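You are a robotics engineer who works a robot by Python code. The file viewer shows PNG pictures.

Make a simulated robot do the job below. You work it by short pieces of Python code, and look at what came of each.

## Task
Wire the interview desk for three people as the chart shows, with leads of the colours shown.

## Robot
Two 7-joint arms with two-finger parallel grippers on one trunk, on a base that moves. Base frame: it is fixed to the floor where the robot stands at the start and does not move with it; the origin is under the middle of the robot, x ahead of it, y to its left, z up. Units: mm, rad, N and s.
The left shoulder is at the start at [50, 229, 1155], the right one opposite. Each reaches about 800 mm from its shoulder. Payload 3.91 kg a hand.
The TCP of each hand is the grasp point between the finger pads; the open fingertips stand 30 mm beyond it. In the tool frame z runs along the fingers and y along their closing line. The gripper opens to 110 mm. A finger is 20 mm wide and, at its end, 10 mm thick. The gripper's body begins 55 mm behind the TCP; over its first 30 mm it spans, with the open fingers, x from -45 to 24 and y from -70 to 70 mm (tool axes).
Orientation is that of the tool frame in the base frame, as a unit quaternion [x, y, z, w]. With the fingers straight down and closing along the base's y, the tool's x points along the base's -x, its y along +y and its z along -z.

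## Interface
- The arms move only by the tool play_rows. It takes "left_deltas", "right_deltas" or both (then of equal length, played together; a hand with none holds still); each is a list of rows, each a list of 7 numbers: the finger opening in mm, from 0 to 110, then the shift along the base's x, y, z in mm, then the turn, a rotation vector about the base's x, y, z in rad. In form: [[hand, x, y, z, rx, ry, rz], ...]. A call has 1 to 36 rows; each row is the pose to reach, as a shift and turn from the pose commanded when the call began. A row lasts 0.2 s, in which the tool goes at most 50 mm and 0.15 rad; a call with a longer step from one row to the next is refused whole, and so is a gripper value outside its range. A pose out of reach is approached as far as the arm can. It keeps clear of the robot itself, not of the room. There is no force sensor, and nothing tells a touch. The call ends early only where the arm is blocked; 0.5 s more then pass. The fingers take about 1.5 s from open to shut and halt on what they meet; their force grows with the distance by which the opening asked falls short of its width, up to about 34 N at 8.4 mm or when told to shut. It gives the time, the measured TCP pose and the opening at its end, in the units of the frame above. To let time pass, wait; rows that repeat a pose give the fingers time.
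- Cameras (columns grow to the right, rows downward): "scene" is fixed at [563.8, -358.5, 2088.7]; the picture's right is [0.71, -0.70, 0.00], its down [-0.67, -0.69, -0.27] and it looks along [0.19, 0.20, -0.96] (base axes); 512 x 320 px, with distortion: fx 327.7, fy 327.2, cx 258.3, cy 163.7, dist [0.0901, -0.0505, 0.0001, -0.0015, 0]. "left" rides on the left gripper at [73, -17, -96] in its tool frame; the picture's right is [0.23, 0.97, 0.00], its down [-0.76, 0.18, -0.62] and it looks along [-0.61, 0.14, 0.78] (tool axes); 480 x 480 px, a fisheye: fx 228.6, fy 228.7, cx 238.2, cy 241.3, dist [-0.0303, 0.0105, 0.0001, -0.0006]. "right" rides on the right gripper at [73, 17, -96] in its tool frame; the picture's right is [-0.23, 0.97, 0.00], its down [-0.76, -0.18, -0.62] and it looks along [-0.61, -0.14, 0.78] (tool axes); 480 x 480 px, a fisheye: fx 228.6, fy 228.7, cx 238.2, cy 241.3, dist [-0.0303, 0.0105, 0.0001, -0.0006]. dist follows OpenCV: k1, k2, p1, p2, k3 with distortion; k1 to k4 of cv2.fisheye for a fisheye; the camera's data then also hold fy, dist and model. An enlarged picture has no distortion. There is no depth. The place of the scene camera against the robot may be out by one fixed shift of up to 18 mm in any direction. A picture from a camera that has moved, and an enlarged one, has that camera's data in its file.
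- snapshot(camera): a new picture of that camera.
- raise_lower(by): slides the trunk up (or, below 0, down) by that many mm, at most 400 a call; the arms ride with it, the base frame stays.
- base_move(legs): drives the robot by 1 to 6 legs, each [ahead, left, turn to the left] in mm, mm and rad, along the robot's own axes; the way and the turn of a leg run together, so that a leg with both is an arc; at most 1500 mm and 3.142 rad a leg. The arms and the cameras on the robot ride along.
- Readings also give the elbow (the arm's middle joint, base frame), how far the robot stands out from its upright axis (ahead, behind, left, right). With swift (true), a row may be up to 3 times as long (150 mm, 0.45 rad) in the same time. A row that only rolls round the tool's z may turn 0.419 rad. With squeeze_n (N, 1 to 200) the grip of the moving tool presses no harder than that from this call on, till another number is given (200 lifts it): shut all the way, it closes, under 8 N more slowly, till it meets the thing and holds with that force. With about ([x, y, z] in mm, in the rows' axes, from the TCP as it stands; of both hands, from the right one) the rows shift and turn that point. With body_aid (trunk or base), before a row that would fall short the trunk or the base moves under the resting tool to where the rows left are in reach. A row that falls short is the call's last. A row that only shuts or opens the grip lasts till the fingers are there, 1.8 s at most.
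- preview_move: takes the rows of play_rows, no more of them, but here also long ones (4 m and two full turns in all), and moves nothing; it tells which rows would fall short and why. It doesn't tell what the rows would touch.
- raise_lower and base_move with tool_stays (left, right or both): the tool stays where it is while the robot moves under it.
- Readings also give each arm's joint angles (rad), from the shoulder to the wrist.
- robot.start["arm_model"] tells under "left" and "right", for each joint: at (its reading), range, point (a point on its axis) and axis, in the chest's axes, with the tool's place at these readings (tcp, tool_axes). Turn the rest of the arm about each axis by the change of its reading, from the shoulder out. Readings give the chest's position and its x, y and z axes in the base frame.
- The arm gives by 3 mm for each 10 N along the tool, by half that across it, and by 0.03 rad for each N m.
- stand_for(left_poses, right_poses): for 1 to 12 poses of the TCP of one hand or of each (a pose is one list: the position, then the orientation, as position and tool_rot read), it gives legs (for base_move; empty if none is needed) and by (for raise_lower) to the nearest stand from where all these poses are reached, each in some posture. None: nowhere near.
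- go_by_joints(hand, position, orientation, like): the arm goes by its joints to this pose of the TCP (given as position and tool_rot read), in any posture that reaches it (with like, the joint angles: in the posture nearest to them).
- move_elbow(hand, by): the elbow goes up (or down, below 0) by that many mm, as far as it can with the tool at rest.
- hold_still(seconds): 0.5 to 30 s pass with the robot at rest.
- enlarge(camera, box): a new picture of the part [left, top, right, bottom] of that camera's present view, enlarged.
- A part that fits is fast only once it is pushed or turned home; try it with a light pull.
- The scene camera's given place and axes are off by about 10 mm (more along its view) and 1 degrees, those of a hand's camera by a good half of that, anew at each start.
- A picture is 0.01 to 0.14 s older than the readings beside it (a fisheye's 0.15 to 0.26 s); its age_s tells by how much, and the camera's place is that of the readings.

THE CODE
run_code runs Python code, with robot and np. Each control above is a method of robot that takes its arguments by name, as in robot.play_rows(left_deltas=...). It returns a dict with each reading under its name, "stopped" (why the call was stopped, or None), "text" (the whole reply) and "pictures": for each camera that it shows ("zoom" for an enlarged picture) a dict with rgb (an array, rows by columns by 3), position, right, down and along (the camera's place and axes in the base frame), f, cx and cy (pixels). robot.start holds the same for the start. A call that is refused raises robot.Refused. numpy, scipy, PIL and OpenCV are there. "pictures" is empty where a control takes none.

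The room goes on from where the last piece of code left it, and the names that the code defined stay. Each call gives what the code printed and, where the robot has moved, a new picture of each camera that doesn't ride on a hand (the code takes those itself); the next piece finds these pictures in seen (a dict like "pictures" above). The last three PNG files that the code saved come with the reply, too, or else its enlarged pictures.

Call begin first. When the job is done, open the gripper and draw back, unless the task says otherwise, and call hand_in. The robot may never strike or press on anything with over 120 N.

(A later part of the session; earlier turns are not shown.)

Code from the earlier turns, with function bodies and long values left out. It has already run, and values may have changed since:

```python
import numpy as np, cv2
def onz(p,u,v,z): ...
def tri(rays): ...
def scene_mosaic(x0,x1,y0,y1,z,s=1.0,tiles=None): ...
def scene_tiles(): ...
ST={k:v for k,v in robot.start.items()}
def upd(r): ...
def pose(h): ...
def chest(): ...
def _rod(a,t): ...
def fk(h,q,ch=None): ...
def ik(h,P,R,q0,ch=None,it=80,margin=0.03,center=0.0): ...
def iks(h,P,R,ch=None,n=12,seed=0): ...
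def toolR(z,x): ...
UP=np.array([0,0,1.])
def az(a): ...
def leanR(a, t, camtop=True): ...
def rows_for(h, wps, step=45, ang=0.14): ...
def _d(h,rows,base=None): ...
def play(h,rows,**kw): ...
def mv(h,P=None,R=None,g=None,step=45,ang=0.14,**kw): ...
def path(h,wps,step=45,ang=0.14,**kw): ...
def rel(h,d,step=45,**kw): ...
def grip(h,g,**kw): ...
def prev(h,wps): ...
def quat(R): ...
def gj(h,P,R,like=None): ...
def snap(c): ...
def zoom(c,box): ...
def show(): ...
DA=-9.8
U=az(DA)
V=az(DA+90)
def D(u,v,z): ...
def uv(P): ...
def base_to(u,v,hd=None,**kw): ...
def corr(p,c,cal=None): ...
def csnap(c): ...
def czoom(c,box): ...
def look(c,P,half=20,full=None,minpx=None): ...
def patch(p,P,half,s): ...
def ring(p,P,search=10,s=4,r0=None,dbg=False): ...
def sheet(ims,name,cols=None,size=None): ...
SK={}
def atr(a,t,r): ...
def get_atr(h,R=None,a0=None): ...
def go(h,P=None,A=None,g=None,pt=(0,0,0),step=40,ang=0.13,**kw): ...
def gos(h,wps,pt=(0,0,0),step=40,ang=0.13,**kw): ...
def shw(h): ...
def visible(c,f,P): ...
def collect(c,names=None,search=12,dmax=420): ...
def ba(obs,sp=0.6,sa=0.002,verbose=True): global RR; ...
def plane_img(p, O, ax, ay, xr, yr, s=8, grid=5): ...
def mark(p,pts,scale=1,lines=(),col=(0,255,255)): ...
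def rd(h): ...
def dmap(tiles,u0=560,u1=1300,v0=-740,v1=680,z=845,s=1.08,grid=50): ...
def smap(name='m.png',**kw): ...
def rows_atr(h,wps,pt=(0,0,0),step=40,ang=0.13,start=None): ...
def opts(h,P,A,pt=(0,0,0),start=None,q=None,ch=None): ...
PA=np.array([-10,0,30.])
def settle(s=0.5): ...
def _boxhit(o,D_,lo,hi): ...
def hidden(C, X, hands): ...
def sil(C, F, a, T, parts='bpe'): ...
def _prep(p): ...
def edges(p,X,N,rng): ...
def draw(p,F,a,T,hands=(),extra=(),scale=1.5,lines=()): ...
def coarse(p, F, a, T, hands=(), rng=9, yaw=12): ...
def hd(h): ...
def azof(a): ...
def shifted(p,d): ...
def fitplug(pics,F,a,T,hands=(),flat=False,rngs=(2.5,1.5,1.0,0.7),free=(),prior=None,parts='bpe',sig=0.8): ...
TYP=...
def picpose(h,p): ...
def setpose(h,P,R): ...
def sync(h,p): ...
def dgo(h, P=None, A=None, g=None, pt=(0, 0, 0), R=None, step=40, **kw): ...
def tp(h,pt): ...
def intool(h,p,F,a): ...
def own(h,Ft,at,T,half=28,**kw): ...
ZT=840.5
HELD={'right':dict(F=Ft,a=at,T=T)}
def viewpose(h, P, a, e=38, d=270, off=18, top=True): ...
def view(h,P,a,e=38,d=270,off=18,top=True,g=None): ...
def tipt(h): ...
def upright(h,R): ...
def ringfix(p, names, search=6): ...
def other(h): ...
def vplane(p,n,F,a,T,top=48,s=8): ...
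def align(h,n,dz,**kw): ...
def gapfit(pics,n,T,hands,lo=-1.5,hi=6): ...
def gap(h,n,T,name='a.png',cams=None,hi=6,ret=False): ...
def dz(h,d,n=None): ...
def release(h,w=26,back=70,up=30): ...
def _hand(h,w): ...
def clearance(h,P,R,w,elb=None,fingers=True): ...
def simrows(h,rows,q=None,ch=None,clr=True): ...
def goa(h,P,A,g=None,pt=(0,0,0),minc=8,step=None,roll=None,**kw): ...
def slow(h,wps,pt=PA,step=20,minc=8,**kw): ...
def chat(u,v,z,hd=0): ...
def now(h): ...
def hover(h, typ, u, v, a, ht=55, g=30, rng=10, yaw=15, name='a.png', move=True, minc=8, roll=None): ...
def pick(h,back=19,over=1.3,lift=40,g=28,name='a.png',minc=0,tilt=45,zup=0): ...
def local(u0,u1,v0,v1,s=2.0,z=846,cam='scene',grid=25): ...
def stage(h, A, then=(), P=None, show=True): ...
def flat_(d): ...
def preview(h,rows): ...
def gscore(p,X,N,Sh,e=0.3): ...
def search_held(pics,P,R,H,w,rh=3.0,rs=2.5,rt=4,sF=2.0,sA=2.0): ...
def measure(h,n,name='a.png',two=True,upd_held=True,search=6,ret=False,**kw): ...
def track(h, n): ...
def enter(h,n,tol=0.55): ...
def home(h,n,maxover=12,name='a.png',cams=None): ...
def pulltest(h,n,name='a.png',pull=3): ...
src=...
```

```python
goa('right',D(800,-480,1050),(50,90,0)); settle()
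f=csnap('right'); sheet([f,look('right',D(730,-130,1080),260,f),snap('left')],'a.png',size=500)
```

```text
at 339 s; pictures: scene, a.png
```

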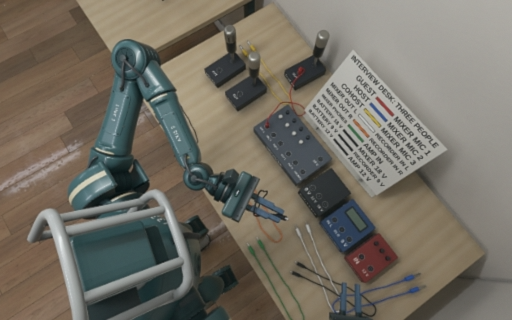

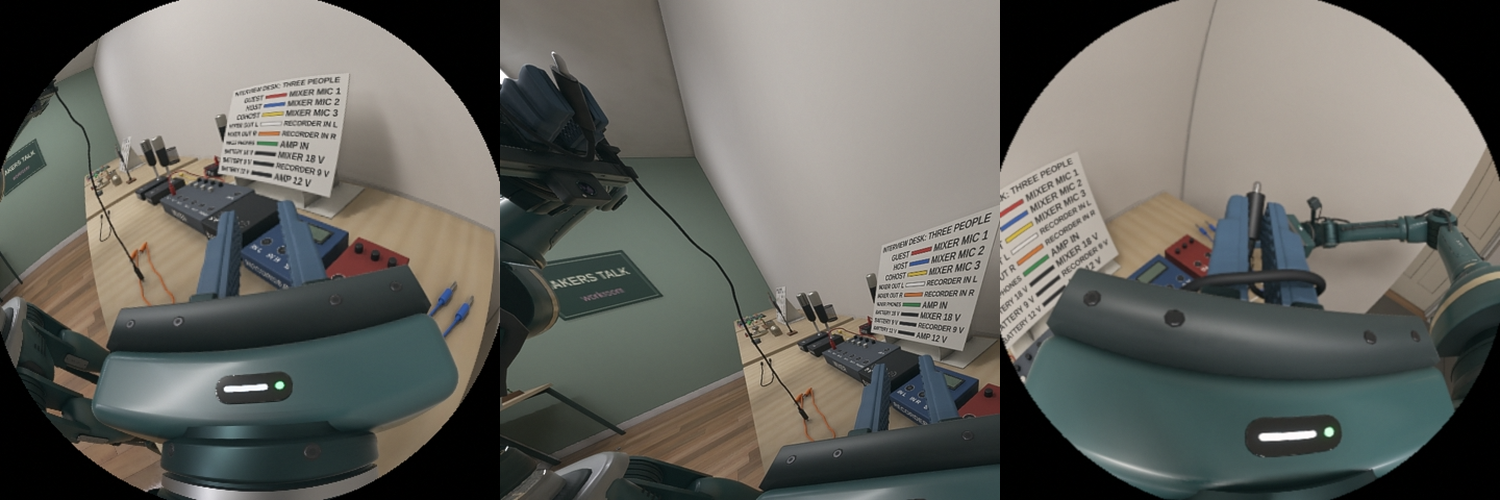

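```python
ims=[look('right',D(730,-80,860),90)]
slow('left',[((735,-180,1340),(-60,85,0))],step=8); settle(1)
ims.append(look('right',D(730,-80,880),90))
sheet(ims,'a.png',size=600)
```

```text
at 346 s; pictures: scene, a.png
```

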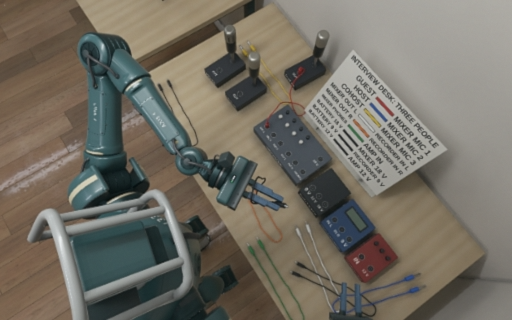

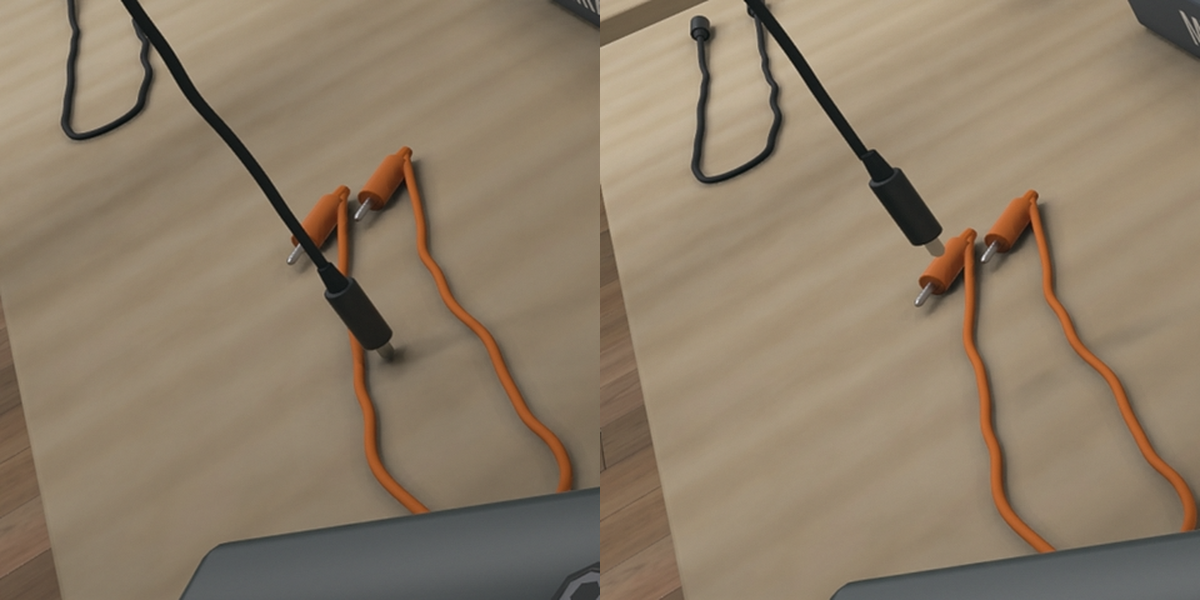

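```python
slow('left',[((845,90,1340),(-60,85,0))],step=8); settle(1)
slow('left',[((845,90,1295),(-60,85,0)),((845,20,1265),(-60,82,0)),((850,-110,1170),(-50,70,0))],step=8); settle()
local(600,1000,-300,450,1.6,grid=50).save('a.png')
for r,s,rows in opts('left',SK['B18']+UP*110,(-5,45,180),PA): print(r,s)
shw('left')
```

```text
-180 (0.0, 0.28, array([ 1.07, -0.12, -1.25,  1.35,  0.25, -1.5 ,  1.19]), array([ 694.,   64., 1103.]), 0.17, (99, 'batt'))
180 (54.1, 0.03, array([ 2.29, -0.37, -2.54,  1.79,  0.72, -0.64, -2.96]), array([ 646.,   -2., 1421.]), 0.21, (129, 'batt'))
left uvz [ 834.5  -91.2 1190.4] atr [-50.5  69.9  -0.1] g 10.4 q [2.267, 0.646, -2.314, 2.222, -0.012, -0.417, -1.066] elb [ 631.  295. 1401.]
at 367 s; pictures: scene, a.png
```

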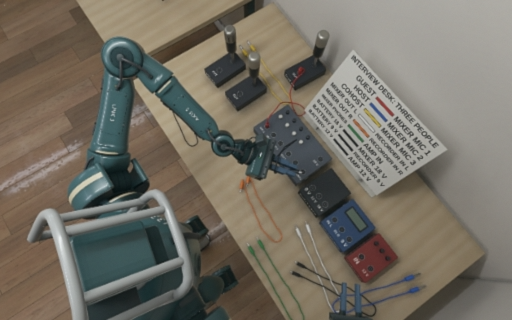

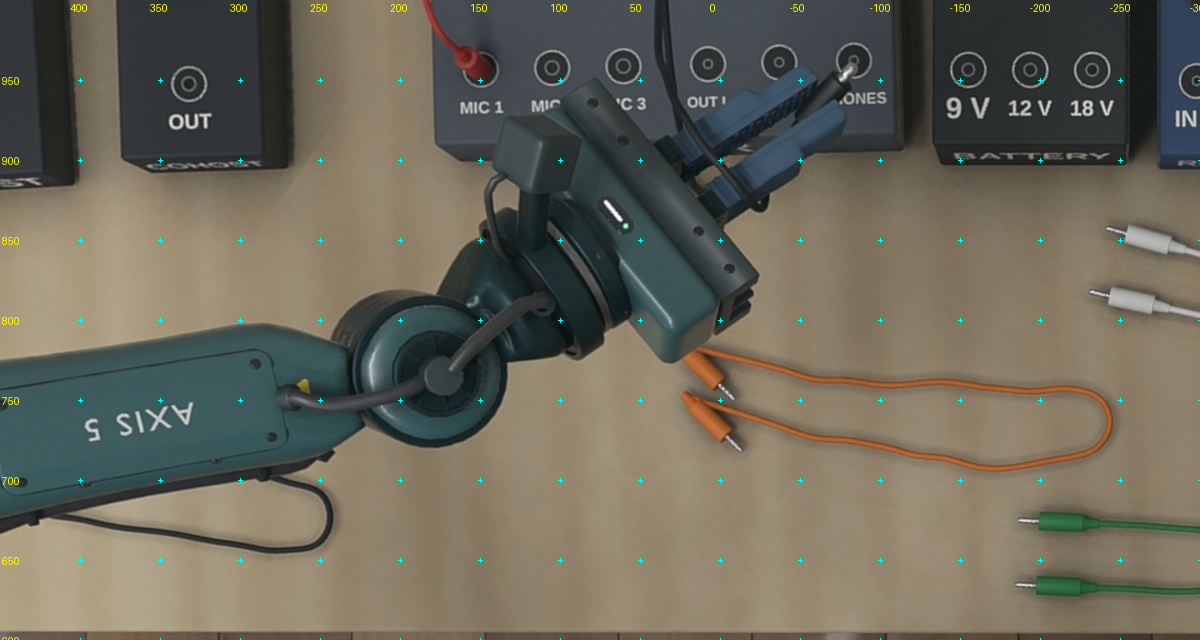

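```python
src=open('lib6.py').read().replace("    if roll is not None: os_=","    if h in HELD: os_=[o for o in os_ if abs(o[0]-get_atr(h)[2])<250]\n    if roll is not None: os_="); open('lib6.py','w').write(src); exec(src)
goa('left',SK['B18']+UP*150-U*30,(-5,45,180),pt=PA,roll=-1,step=20); shw('left')
goa('left',SK['B18']+UP*35,(-5,45,180),pt=tipt('left'),step=20)
view('right',SK['B18']+UP*10,72,e=38,d=270); shw('right'); settle()
sheet([snap('left'),snap('right')],'a.png',size=600)
```

```text
left uvz [ 883.8 -230.  1062.9] atr [  -5.4   44.6 -180.5] g 10.4 q [1.316, -0.065, -1.456, 1.489, 0.532, -1.56, 1.415] elb [ 723.   81. 1169.]
right uvz [ 882.5 -363.2  975.7] atr [72.2 71.5  0.3] g 26.7 q [0.766, 1.011, -1.051, 1.346, -0.559, 0.956, -1.677] elb [ 545. -588. 1120.]
at 381 s; pictures: scene, a.png
```

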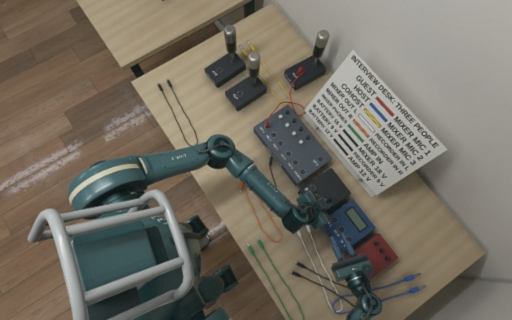

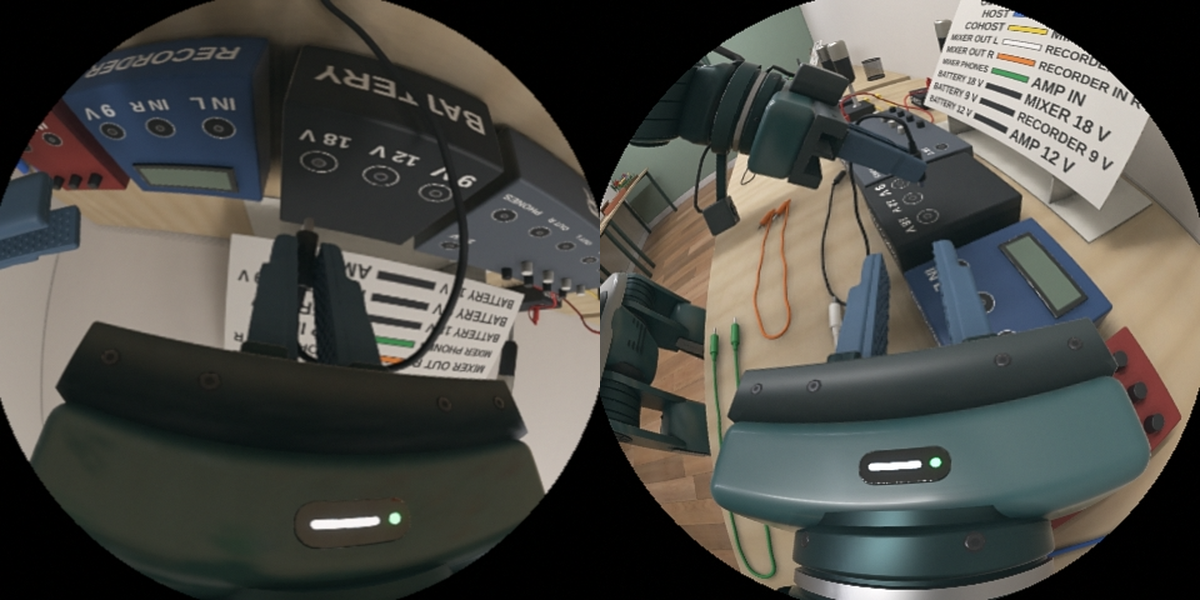

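```python
src=open('lib5.py').read(); body="def vplane"+src.split("def vplane")[1].split("def measure")[0]
body=body.replace("im=plane_img(p,S,ax,-UP,(-22,22),(-top,12),s,0); d=ImageDraw.Draw(im)","im=plane_img(p,S,ax,-UP,(-22,22),(-top,12),s,0); A_=np.array(im).astype(float); m_=np.median(A_[A_.sum(2)>0]); g_=min(1,np.log(0.42)/np.log(max(m_,8)/255)); im=Image.fromarray((255*(A_/255)**g_).astype(np.uint8)); d=ImageDraw.Draw(im)")
open('lib6.py','a').write("\n"+body); exec(open('lib6.py').read())
ims=measure('left','B18',None,ret=True,sF=1.2,sA=1.5)
align('left','B18',6,step=10)
ims+=measure('left','B18',None,ret=True,sF=1.0,sA=1.0); sheet(ims,'a.png')
```

```text
B18 tip [ 0.21  0.25 36.19] lean [ 0.9 -0. ] Ft [ 7.6  0.1 41.6] h,s,y,th,ph [-1.   0.1  0.1 -0.5  0. ] 138 [(array([-0.7, -1.6,  0.3]), [('B18', 90, 0.01)]), (array([ 0.2, -2.7,  0.3]), [('B18', 90, 0.01)])]
B18 tip [-0.48  0.15  4.76] lean [-0.7  0.3] Ft [ 7.8  0.  41.6] h,s,y,th,ph [-0.1  0.1  0.   0.5  0. ] 124 [(array([-1.5, -0.8, -0.2]), [('B18', 89, 0.03)]), (array([ 0.4, -2.4,  0.1]), [('B18', 82, 0.01)])]
at 383 s; pictures: scene, a.png
```

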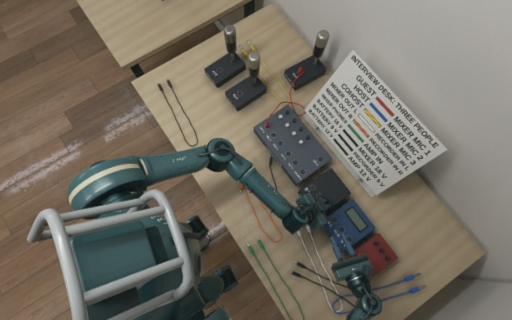

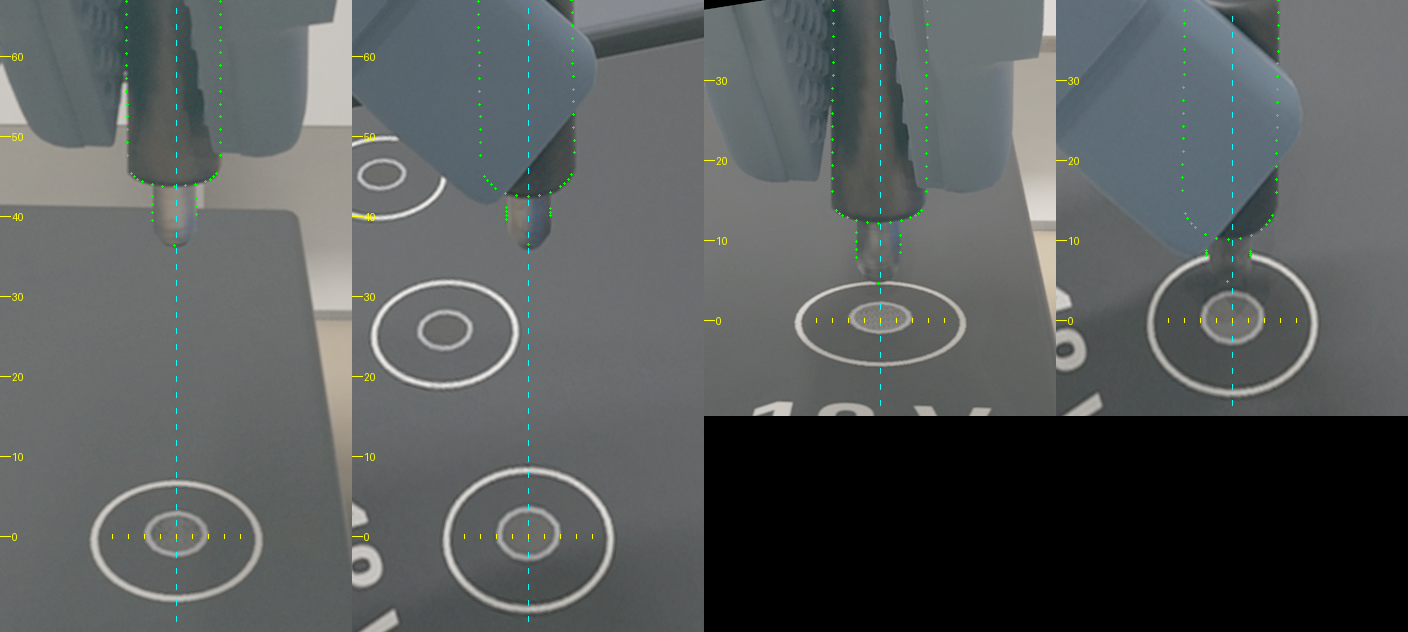

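```python
e=enter('left','B18'); print(e)
if e is not None: home('left','B18',cams=('left','right'))
else: measure('left','B18')
```

```text
B18 tip [ 0.56 -0.83  2.56] lean [-0.1 -0.1] Ft [ 7.7  0.  41.5] h,s,y,th,ph [ 0.  -0.1  0.   0.   0. ] 72 [(array([-0.9, -0.4, -0.1]), [('B18', 83, 0.02)])]
B18 tip [-0.12 -0.09  2.42] lean [-0.  -0.2] Ft [ 7.7  0.  41.5] h,s,y,th,ph [ 0.  -0.1  0.   0.   0. ] 71 [(array([-0.7, -0.7,  0.4]), [('B18', 82, 0.02)])]
B18 tip [-0.19 -0.02 -3.84] lean [ 0.5 -0.1] Ft [ 7.8  0.  41.6] h,s,y,th,ph [0.  0.1 0.  0.  0. ] 76 [(array([-1.1, -1.3, -0.3]), [('B18', 82, 0.02)])]
-3.8394112016334248
B18 gap 3.5 [3.6, 2.6]
B18 gap 0.35 [2.8, 4.8]
B18 gap 0.3 [2.3, 4.55]
B18 gap -1.5 [-1.3, 4.3]
over 12
at 391 s; pictures: scene, a.png
```

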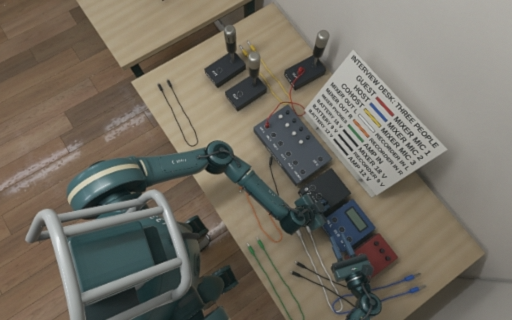

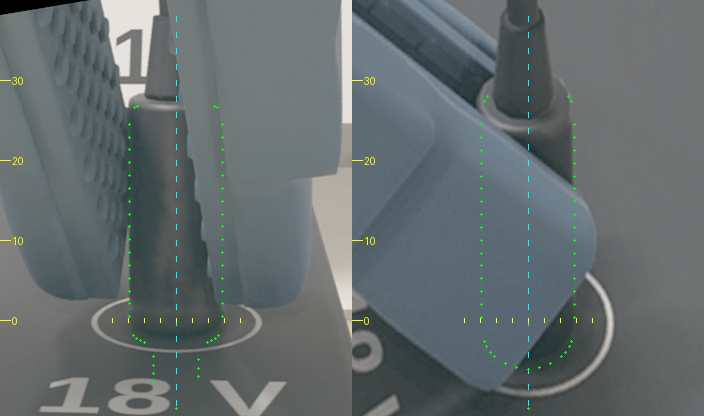

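```python
open('lib6.py','a').write('''
def gapfit(pics,n,T,hands,lo=-1.0,hi=6):
    zs=np.arange(lo,hi,0.05); tot=np.zeros(len(zs)); each=[]
    for p in pics:
        C=np.array(p['position']); X,N,K=sil(C,SK[n],-UP,T,'e'); X=list(X); N=list(N)
        w=C-SK[n]-UP*38; e=np.arcsin(w[2]/np.linalg.norm(w)); w[2]=0; w/=np.linalg.norm(w); t=np.cross(UP,w); up=UP*np.cos(e)-w*np.sin(e)
        for ph in np.radians([-55,-40,-25,-10,10,25,40,55]):
            X.append(SK[n]+UP*38+2.6*(t*np.sin(ph)-np.sign(e)*w*np.cos(ph))); N.append(up)
        X=np.array(X);N=np.array(N); ok=~hidden(C,X+N*0.3,hands)&~hidden(C,X+UP*3,hands); X,N=X[ok],N[ok]
        if len(X)==0: each.append(None); continue
        sc=gscore(p,X,N,zs[:,None]*UP).sum(1); tot+=sc; each.append(round(float(zs[sc.argmax()]),2))
    return round(float(zs[tot.argmax()]),2),each
def handz(h,n):
    z=look(h,SK[n]+UP*15,27); P,R=picpose(h,z); z,d,rs=ringfix(z,[n])
    if d is None: return None,z
    return (P+d+R@tipt(h)-SK[n])[2],z
def state(h,n):
    H=HELD[h]; robot.hold_still(seconds=0.5); za,z=handz(h,n); P,R=picpose(h,z); P=P+np.array(z['position'])-corr(z['raw'],h)['position']
    g,each=gapfit([z],n,H['T'],[(P,R,ST[h+'_grip_width'])],hi=7)
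    slip=None if za is None else g-H['T']['Lp']-za
    print(n,'cmd',round(H['cmd']+H['T']['Lp'],1),'hand',None if za is None else round(za+H['T']['Lp'],1),'gap',g)
    return za,g,vplane(z,n,SK[n]+UP*g,-UP,H['T'],top=44)
def cz(h,d): dz(h,d); HELD[h]['cmd']+=d
def home(h,n,over=8,name='a.png'):
    H=HELD[h]; L=H['T']['Lp']; cz(h,-L-5-H['cmd']); za,g,im=state(h,n)
    cz(h,5-over); za,g,im=state(h,n)
    if za is not None and za+L>0.3: cz(h,-2.5); za,g,im=state(h,n)
    H['za']=za
    if name: im.save(name)
    return za,g,im
def pulltest(h,n,pull=2.0):
    H=HELD[h]; z0=H['za']; cz(h,z0-H['cmd']+pull); za,g,im=state(h,n); ok=za is not None and za-z0<1.0
    cz(h,-pull-4); cz(h,4); settle(); return ok,im
''')
exec(open('lib6.py').read())
H=HELD['left']; H['cmd']=-9.5-12
za,g,im0=state('left','B18'); H['za']=za
ok,im1=pulltest('left','B18'); print(ok); za,g,im2=state('left','B18'); sheet([im0,im1,im2],'a.png')
```

```text
B18 cmd -12.0 hand -0.5 gap -1.0
B18 cmd 1.5 hand -0.5 gap -0.65
True
B18 cmd -0.5 hand -0.6 gap 0.4
at 395 s; pictures: scene, a.png
```

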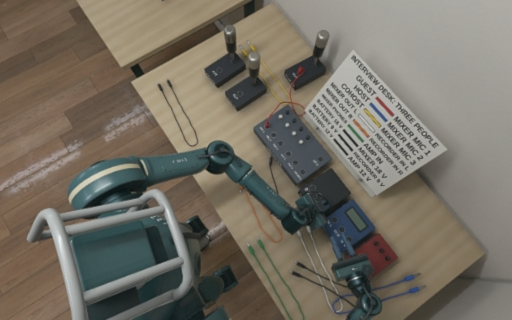

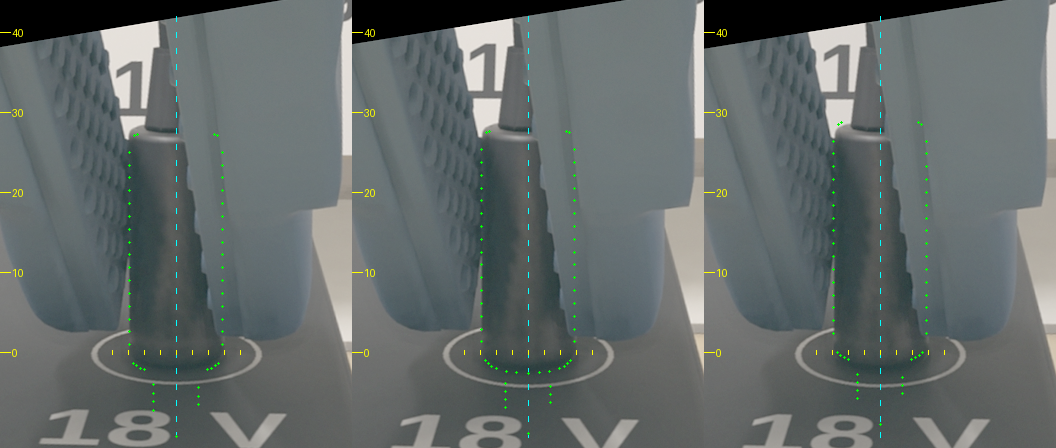

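```python
release('left',w=24,back=60,up=60); settle()
z=look('right',SK['B18']+UP*15,27); z,d,rs=ringfix(z,['B18']); print(gapfit([z],'B18',TYP['dc'],[]))
im=vplane(z,'B18',SK['B18'],-UP,TYP['dc'],top=50)
goa('left',D(830,200,1120),(-10,50,180)); goa('right',D(760,-450,1080),(50,55,0))
sheet([local(600,1100,-330,300,1.3,grid=50),im],'a.png')
```

```text
(-0.35, [-0.35])
at 403 s; pictures: scene, a.png
```

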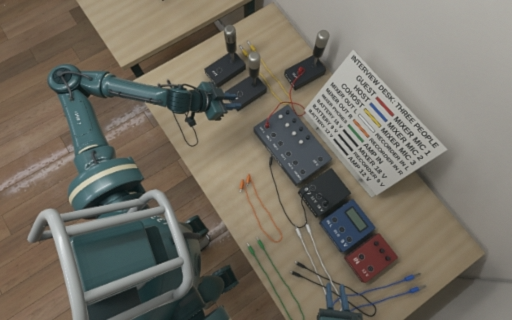

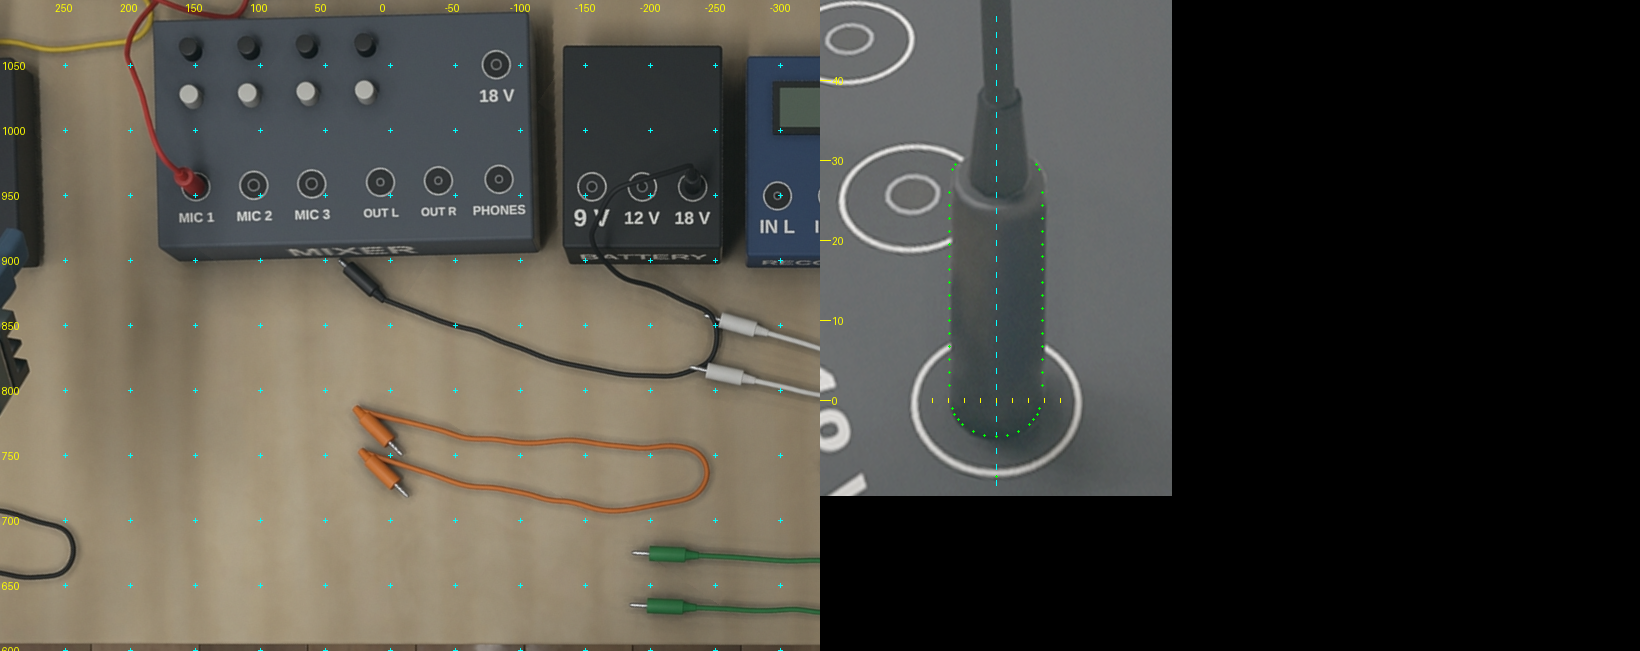

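```python
open('lib6.py','a').write('''
def over_cord(h,u,v,a,tilt=15,ht=45,g=22,name='a.png',half=40):
    goa(h,D(u,v,ZT+ht),(a,tilt,0),g=g,pt=PA); settle(); P1=tp(h,PA); z=look(h,D(u,v,ZT+2),half); sync(h,z)
    P,R=pose(h); setpose(h,P+UP*(P1[2]-tp(h,PA)[2])/3,R)
    im=plane_img(z,D(u,v,ZT+2),-V,-U,(-half,half),(-half,half),6,10)
    if name: im.save(name)
    return im
def pinch(h,u,v,a,tilt=15,g=20,shut=0,over=1.0):
    c=D(u,v,ZT)-az(a+DA)*5
    dgo(h,c+UP*10,(a,tilt,0),g=g,pt=PA,step=15); dz(h,-10-over,4); w=grip(h,shut); dz(h,6+over,2); print('pinch',w,ST[h+'_grip_width']); return w
''')
exec(open('lib6.py').read())
over_cord('right',846,-58,70); shw('right')
```

```text
right uvz [846.  -57.2 916.2] atr [70.1 14.8 -0.1] g 21.6 q [1.042, 0.154, -1.307, 1.386, -2.091, 1.37, -0.096] elb [ 685. -368. 1096.]
at 406 s; pictures: scene, a.png
```

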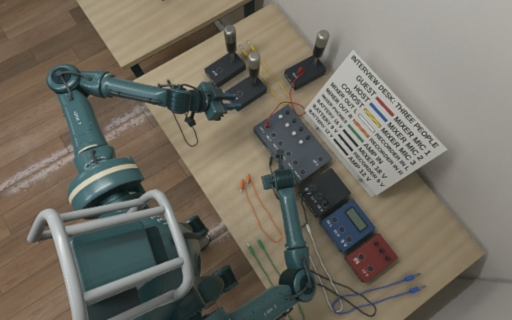

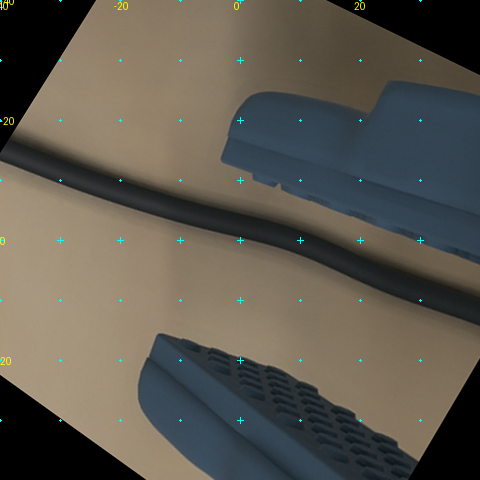

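```python
pinch('right',849,-58,72,shut=1)
dgo('right',D(800,-100,ZT+8),(60,15,0),pt=PA,step=8); dz('right',-5); grip('right',20); dz('right',60,4)
goa('right',D(760,-300,1050),(55,45,0)); settle()
local(700,950,-300,100,2,grid=50).save('a.png')
```

```text
pinch 2.3 2.3
at 417 s; pictures: scene, a.png
```

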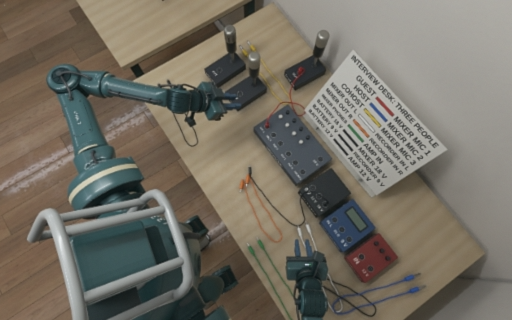

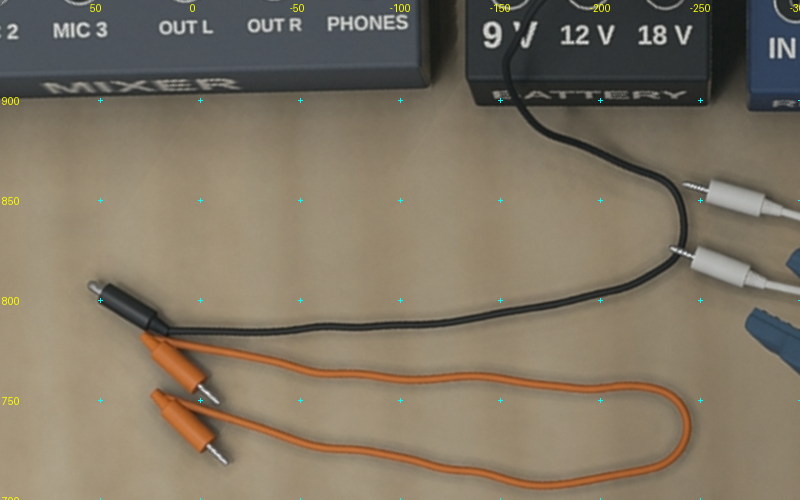

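```python
hover('right','dc',797,37,57,g=24,name='b.png'); shw('right')
pick('right',g=21,back=19)
```

```text
plug F [803.9  47.7 846.3] az 58.2 [64] 51
right uvz [787.6  16.  923.2] atr [56.8 44.9  0. ] g 24.4 q [0.695, 0.188, -1.234, 1.738, -2.658, 1.025, 0.344] elb [ 618. -376. 1014.]
low F [802.8  48.3 846.3] az 58.6 [64] 53 z est [853.5 852.9 853.3]
width 10.5 10.5
in hand [ 7.4  0.  39.4] [-5.8 -2.3 67.9] [0.88 0.14 0.45] [37] 23
at 426 s; pictures: scene, b.png, a.png
```

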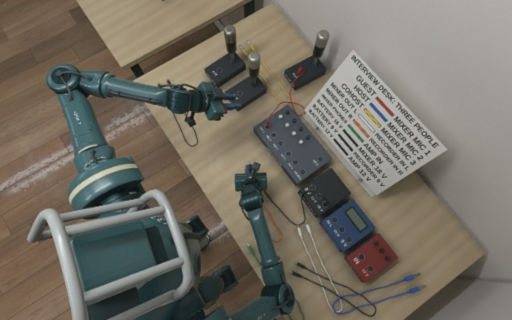

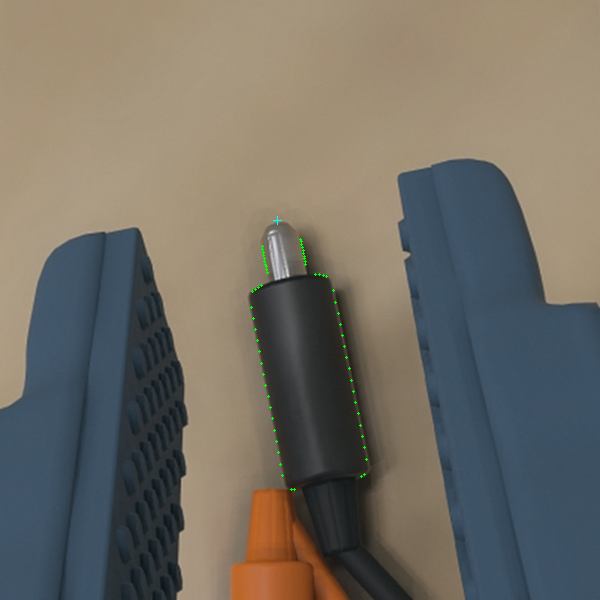

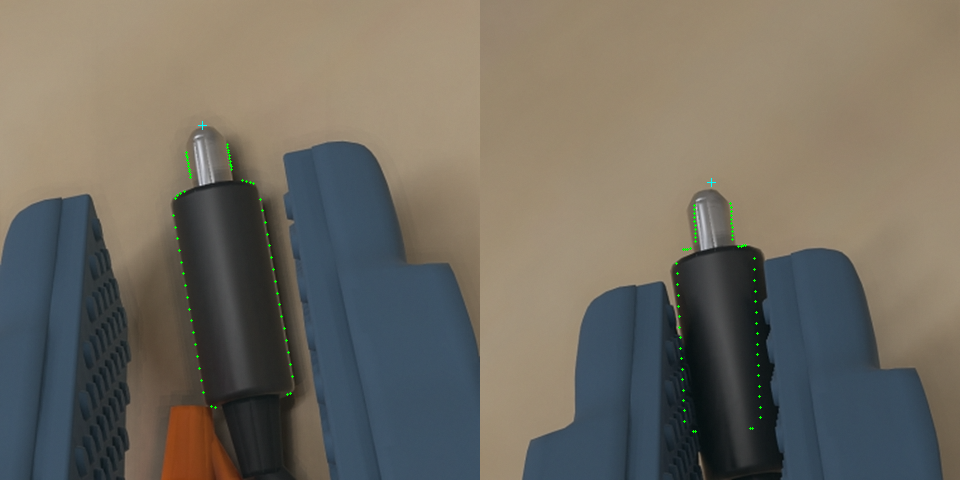

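```python
src=open('lib6.py').read()
old=src[src.index("    pr=None\n"):src.index("def stage")]
new='''    HELD[h]=dict(F=Ft,a=at,T=T); sheet([im1,inhand(h)],name)
def inhand(h):
    H=HELD[h]; f=csnap(h); P,R=picpose(h,f); z=look(h,P+R@H['F'],28,f); P,R=picpose(h,z)
    F2,a2,cur,sc=search_held([z],P,R,H,ST[h+'_grip_width'],rh=0,rt=0,rs=3.5,sF=3.0); print('in hand',F2.round(1),cur.round(1),round(sc))
    H['F']=F2; return draw(z,P+R@F2,R@a2,H['T'],scale=1)
'''
src=src.replace(old,new); open('lib6.py','w').write(src); exec(src)
HELD['right']=dict(F=np.array([7.4,0,39.4]),a=np.array([.7071,0,.7071]),T=TYP['dc']); im=inhand('right')
goa('right',D(830,-80,1080),(50,50,0),pt=PA,step=25)
goa('right',D(1030,-260,1230),(20,65,180),pt=PA,step=25); shw('right')
goa('right',D(1060,-200,1060),(15,48,180),pt=PA,step=15)
goa('right',SK['M18']+UP*35,(10,45,180),pt=tipt('right'),step=15); shw('right')
view('left',SK['M18']+UP*10,-70,e=42,d=290,g=30); settle(); shw('left')
sheet([snap('left'),snap('right'),im],'a.png')
```

```text
in hand [ 7.  -0.2 39. ] [ 0.  -0.5 -0.2  0.   0. ] 47
right uvz [1003.9 -271.8 1231. ] atr [ 19.7  64.6 179.7] g 10.5 q [1.592, 0.805, -1.396, 1.712, -2.229, 0.826, -2.37] elb [ 645. -547. 1260.]
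right uvz [1014.   -90.3  967.4] atr [  9.9  45.4 180.1] g 10.5 q [1.276, 0.124, -1.595, 1.147, -2.538, 0.951, -1.984] elb [ 713. -356. 1159.]
left uvz [964.6  47.1 989.1] atr [-70.   68.    0.2] g 30.4 q [0.974, 0.754, -1.176, 1.225, 2.386, -0.78, 1.709] elb [ 629.  320. 1121.]
at 445 s; pictures: scene, a.png
```

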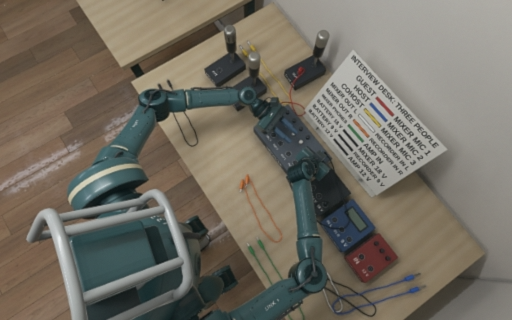

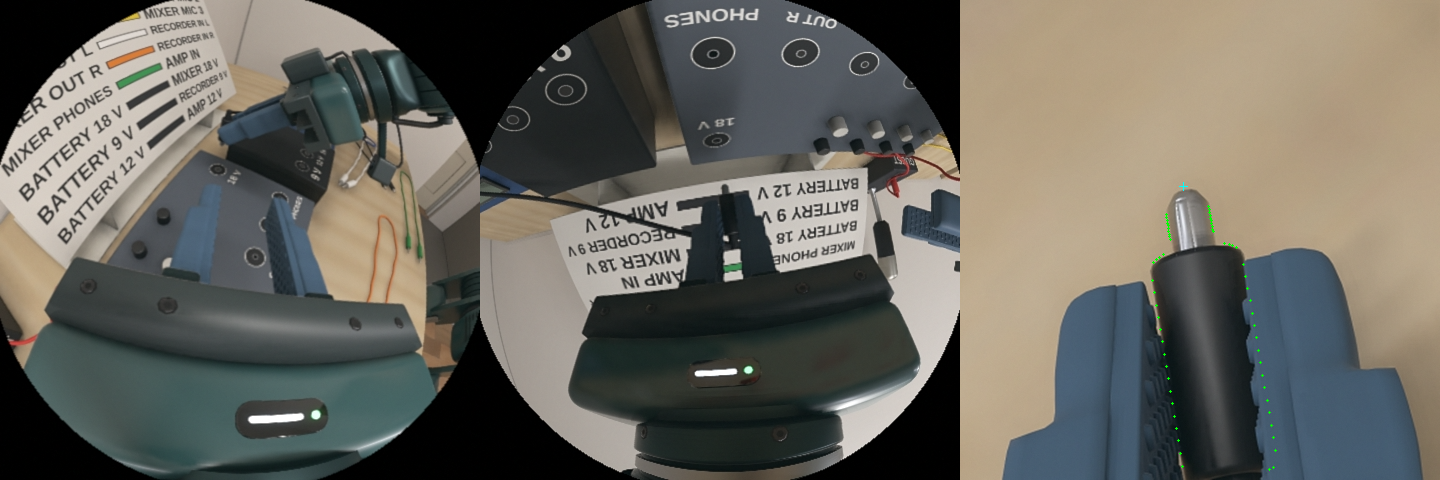

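```python
open('lib6.py','a').write('''
def approach(h,n,name='a.png',ht=6,**kw):
    H=HELD[h]; z=look(h,SK[n]+UP*10,30); sync(h,z); z2,d,rs=ringfix(z,[n],7.9)
    if d is not None: P,R=pose(h); setpose(h,P+d,R)
    align(h,n,ht+6,step=12); ims=measure(h,n,None,ret=True,**{**dict(sF=1.3,sA=1.5),**kw})
    if name: sheet(ims,name)
    return ims
def seat(h,n,ims=(),name='a.png',over=8):
    ims=list(ims); H=HELD[h]; e=enter(h,n); print('entered',e)
    if e is None:
        ims+=measure(h,n,None,ret=True,upd_held=False); sheet(ims,name); return False
    za,g,im=home(h,n,over,None)
    if za is None or za+H['T']['Lp']>0.6:
        sheet(ims+[im],name); print('NOT HOME'); return False
    ok,im2=pulltest(h,n); print('pull ok',ok); sheet(ims+[im,im2],name); return ok
''')
exec(open('lib6.py').read())
ims=approach('right','M18',None); ok=seat('right','M18',ims)
```

```text
M18 tip [ 1.87 -1.11 11.33] lean [2.1 0.5] Ft [ 6.3 -0.1 39.1] h,s,y,th,ph [ 0.2 -0.4 -0.1 -2.5  0. ] 87 [(array([0.8, 0.4, 0.1]), [('M18', 90, 0.01)]), (array([ 1.7,  1.3, -0.6]), [('M18', 90, 0.01)])]
M18 tip [-0.78  0.44  2.55] lean [ 0.3 -0.3] Ft [ 6.3 -0.1 39.1] h,s,y,th,ph [ 0.   0.  -0.1  0.   0. ] 46 [(array([ 0.1, -0.7,  0.9]), [('M18', 81, 0.02)])]
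M18 tip [ 0.99 -0.48  1.74] lean [-0.  -0.1] Ft [ 6.5  0.  39.3] h,s,y,th,ph [0.  0.2 0.  0.  0. ] 44 [(array([ 0. ,  0.6, -0.5]), [('M18', 82, 0.02)])]
M18 tip [-0.8   0.56  2.05] lean [-0.2  0.1] Ft [ 6.3 -0.1 39.1] h,s,y,th,ph [ 0.   0.  -0.1  0.   0. ] 44 [(array([ 0.9, -0.2, -0.2]), [('M18', 82, 0.03)])]
M18 tip [0.15 0.06 2.04] lean [-0.1 -0.1] Ft [ 6.3 -0.1 39.1] h,s,y,th,ph [ 0.  -0.1 -0.1  0.   0. ] 42 [(array([0.1, 0.1, 0.4]), [('M18', 82, 0.02)])]
M18 tip [-0.54 -0.02 -2.88] lean [ 0. -0.] Ft [ 6.6 -0.1 39.4] h,s,y,th,ph [ 0.   0.4 -0.1  0.   0. ] 50 [(array([0.6, 0.6, 0.7]), [('M18', 82, 0.02)])]
entered -2.8834289756086946
M18 cmd -5.0 hand 1.4 gap 1.6
M18 cmd -8.0 hand -0.0 gap -0.3
M18 cmd 2.0 hand -0.1 gap -0.4
pull ok True
at 459 s; pictures: scene, a.png
```

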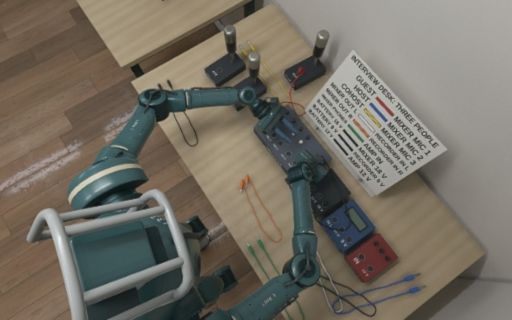

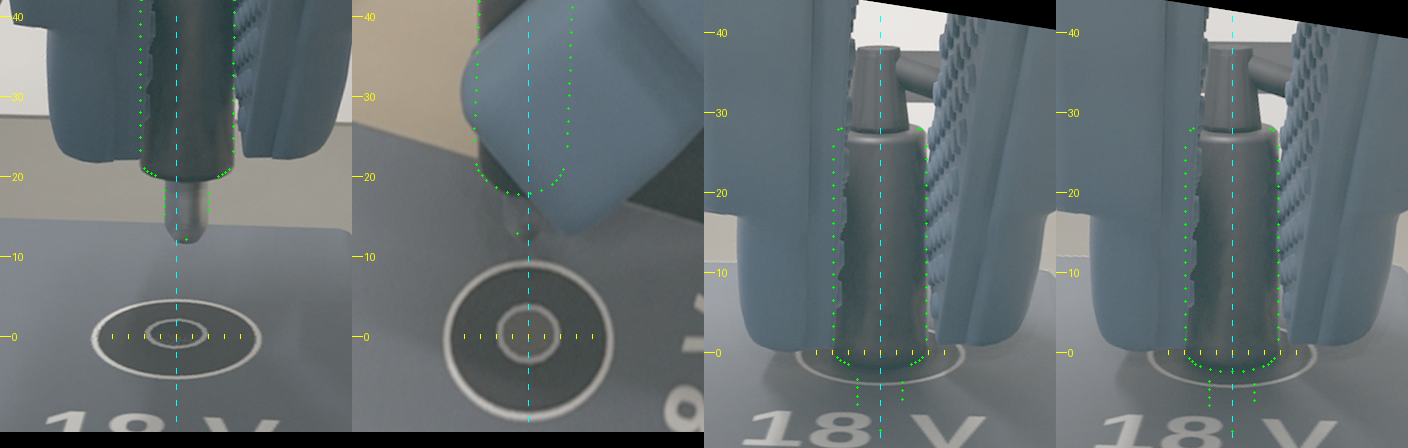

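```python
open('lib6.py','a').write('''
def enter(h,n,tol=0.6):
    H=HELD[h]; align(h,n,2.4,step=4)
    for i in range(4):
        off,s=track(h,n)
        if not H['ring']: raise RuntimeError('no ring')
        e=np.hypot(*off[:2]); k=0.55 if e<2 else 0.8
        dgo(h,pose(h)[0]-D(off[0],off[1],0)*k-UP*(off[2]-2.2)*0.6*(e>=tol),R=pose(h)[1],step=4)
        if e<tol: break
        off[2]=off[2]-(off[2]-2.2)*0.6; robot.hold_still(seconds=0.5)
    dz(h,-(off[2]+6),4); robot.hold_still(seconds=0.5); off,s=track(h,n); H['cmd']=-6.0
    return round(float(off[2]),1) if off[2]<-2.2 and abs(s)<1.0 else None
def done(h,n,back=60,up=60,cam=None,w=24):
    T=HELD[h]['T']; release(h,w=w,back=back,up=0); settle(); z=look(cam or h,SK[n]+UP*15,30); z,d,rs=ringfix(z,[n]); print(n,'after release',gapfit([z],n,T,[]),None if d is None else uv(d).round(1))
    rel(h,[0,0,up],step=20)
    return vplane(z,n,SK[n],-UP,T,top=50)
''')
exec(open('lib6.py').read())
im=done('right','M18')
goa('left',D(830,200,1120),(-30,55,0)); goa('right',D(760,-420,1090),(30,50,180))
sheet([local(600,1150,-680,100,1.3,grid=50).crop((0,0,1014,715))],'a.png'); im.save('b.png')
```

```text
M18 after release (-0.25, [-0.25]) [ 1.3  0.3 -0.2]
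at 476 s; pictures: scene, a.png, b.png
```

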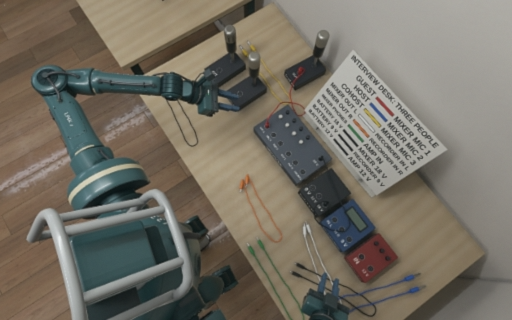

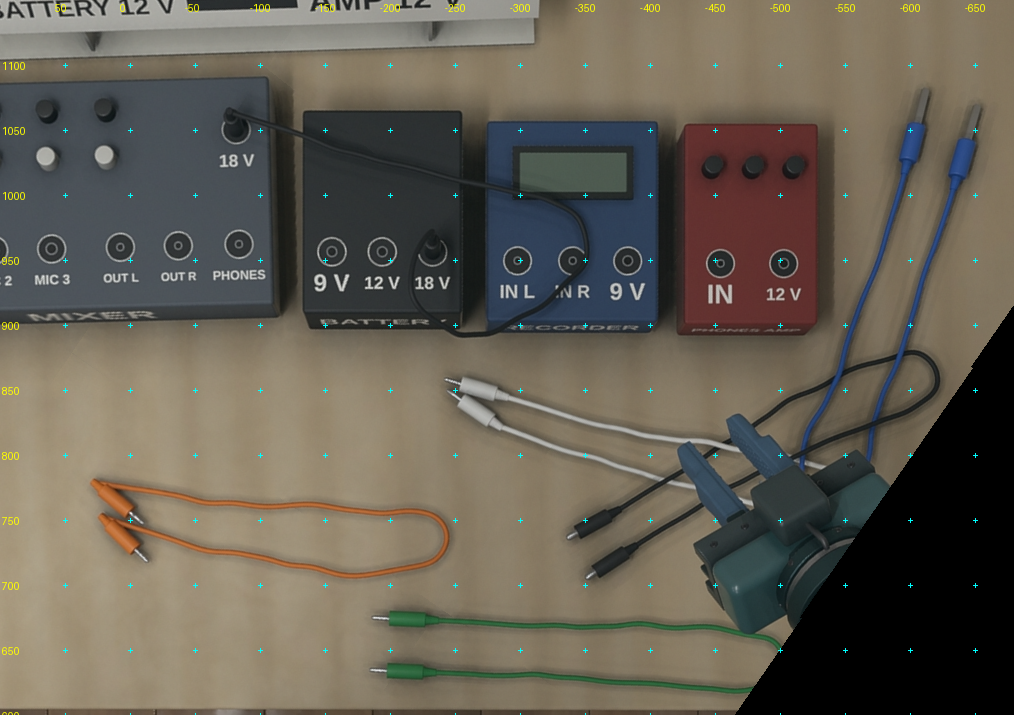

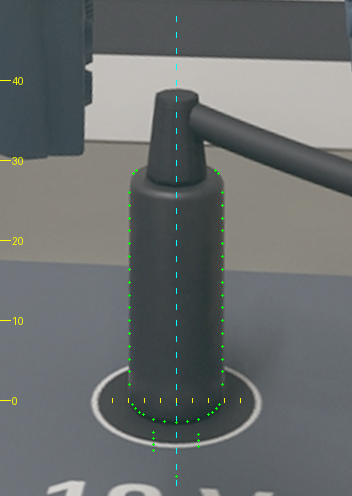

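```python
goa('right',D(880,-330,1000),(20,45,0),g=30); view('left',D(920,-300,900),-55,e=35,d=380); settle()
zr=look('right',D(930,-300,895),85); zl=look('left',D(930,-300,900),85)
sheet([zr,zl],'a.png',size=720)
```

```text
at 485 s; pictures: scene, a.png
```

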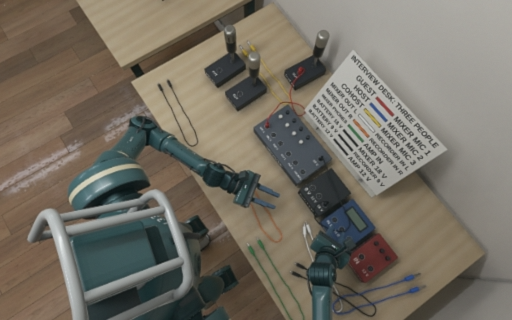

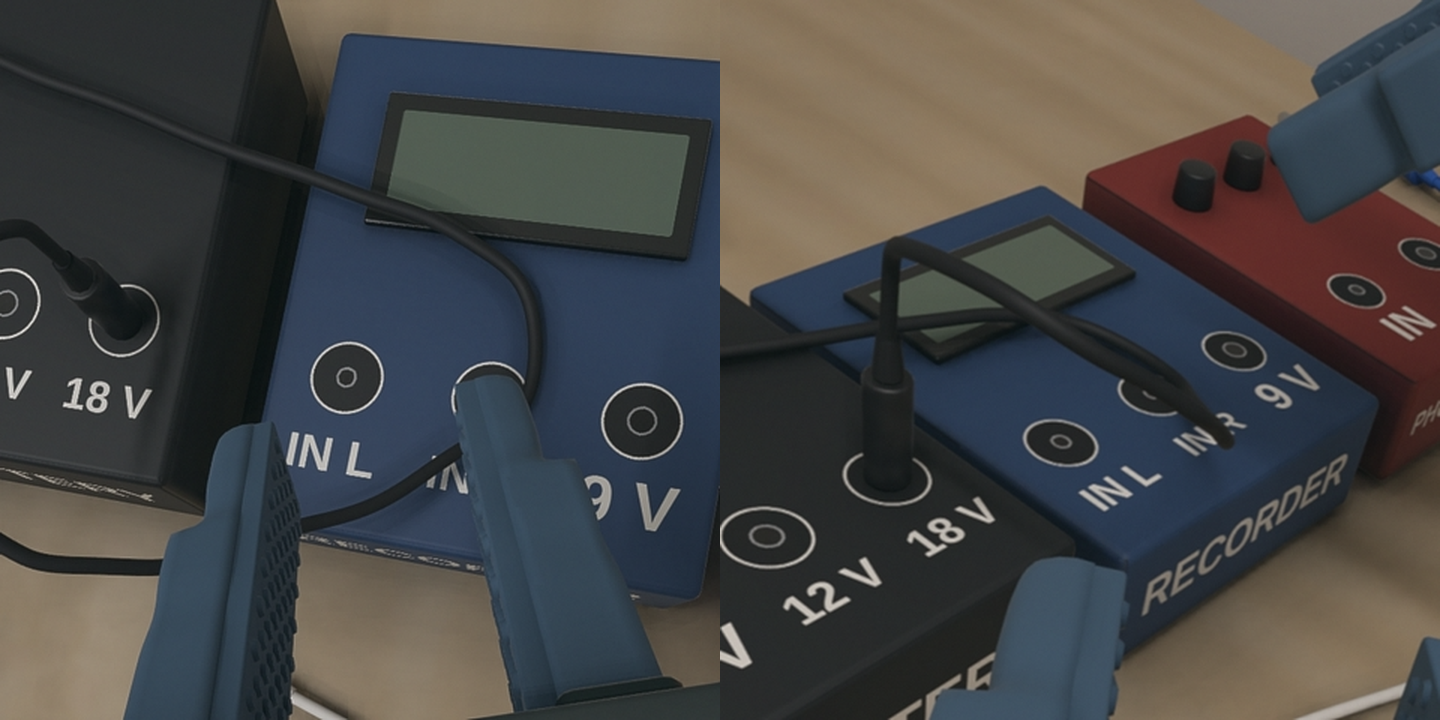

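```python
for q in [(528,290),(536,330),(535,370)]: print(uv(onz(zr,q[0]/1.5,q[1]/1.5,887)))
Pc=onz(zr,536/1.5,345/1.5,887); sync('right',zr); Pc[2]=SK['INR'][2]
goa('left',D(800,0,1080),(-40,60,0))
dgo('right',Pc-U*5+UP*30,(0,15,0),g=24,pt=PA,step=25); settle()
z=look('right',Pc,35); z,d,rs=ringfix(z,['INR','R9']); sync('right',z); print(d)
im=plane_img(z,Pc+UP*3,-V,-U,(-30,30),(-30,30),6,10); im.save('a.png'); print(uv(tp('right',PA)),uv(Pc))
```

```text
[ 969.3  -340.46  887.  ]
[ 958.38 -344.63  887.  ]
[ 947.25 -346.38  887.  ]
[-0.26  0.06  1.  ]
[ 949.82 -348.59  912.33] [ 954.21 -345.39  883.68]
at 488 s; pictures: scene, a.png
```

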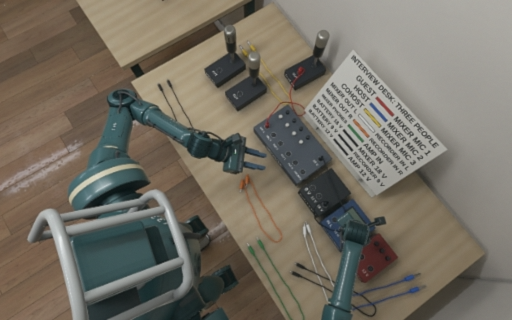

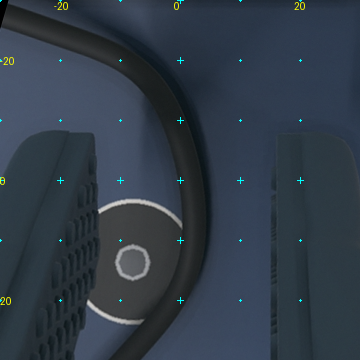

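```python
P,R=pose('right'); setpose('right',P+d,R)
dgo('right',D(942,-347.5,884.2),(0,15,0),pt=PA,step=8); print(grip('right',1))
slow('right',[((945,-347,960),(0,20,0)),((1020,-355,975),(0,35,0)),((1075,-360,915),(0,40,0))],step=12,minc=3); print(ST['right_grip_width'])
grip('right',24); rel('right',D(-20,0,90),step=20)
goa('right',D(800,-480,1090),(10,45,0)); settle()
local(780,1150,-560,-50,1.5,grid=50).save('a.png')
```

```text
2.8
2.8
at 500 s; pictures: scene, a.png
```

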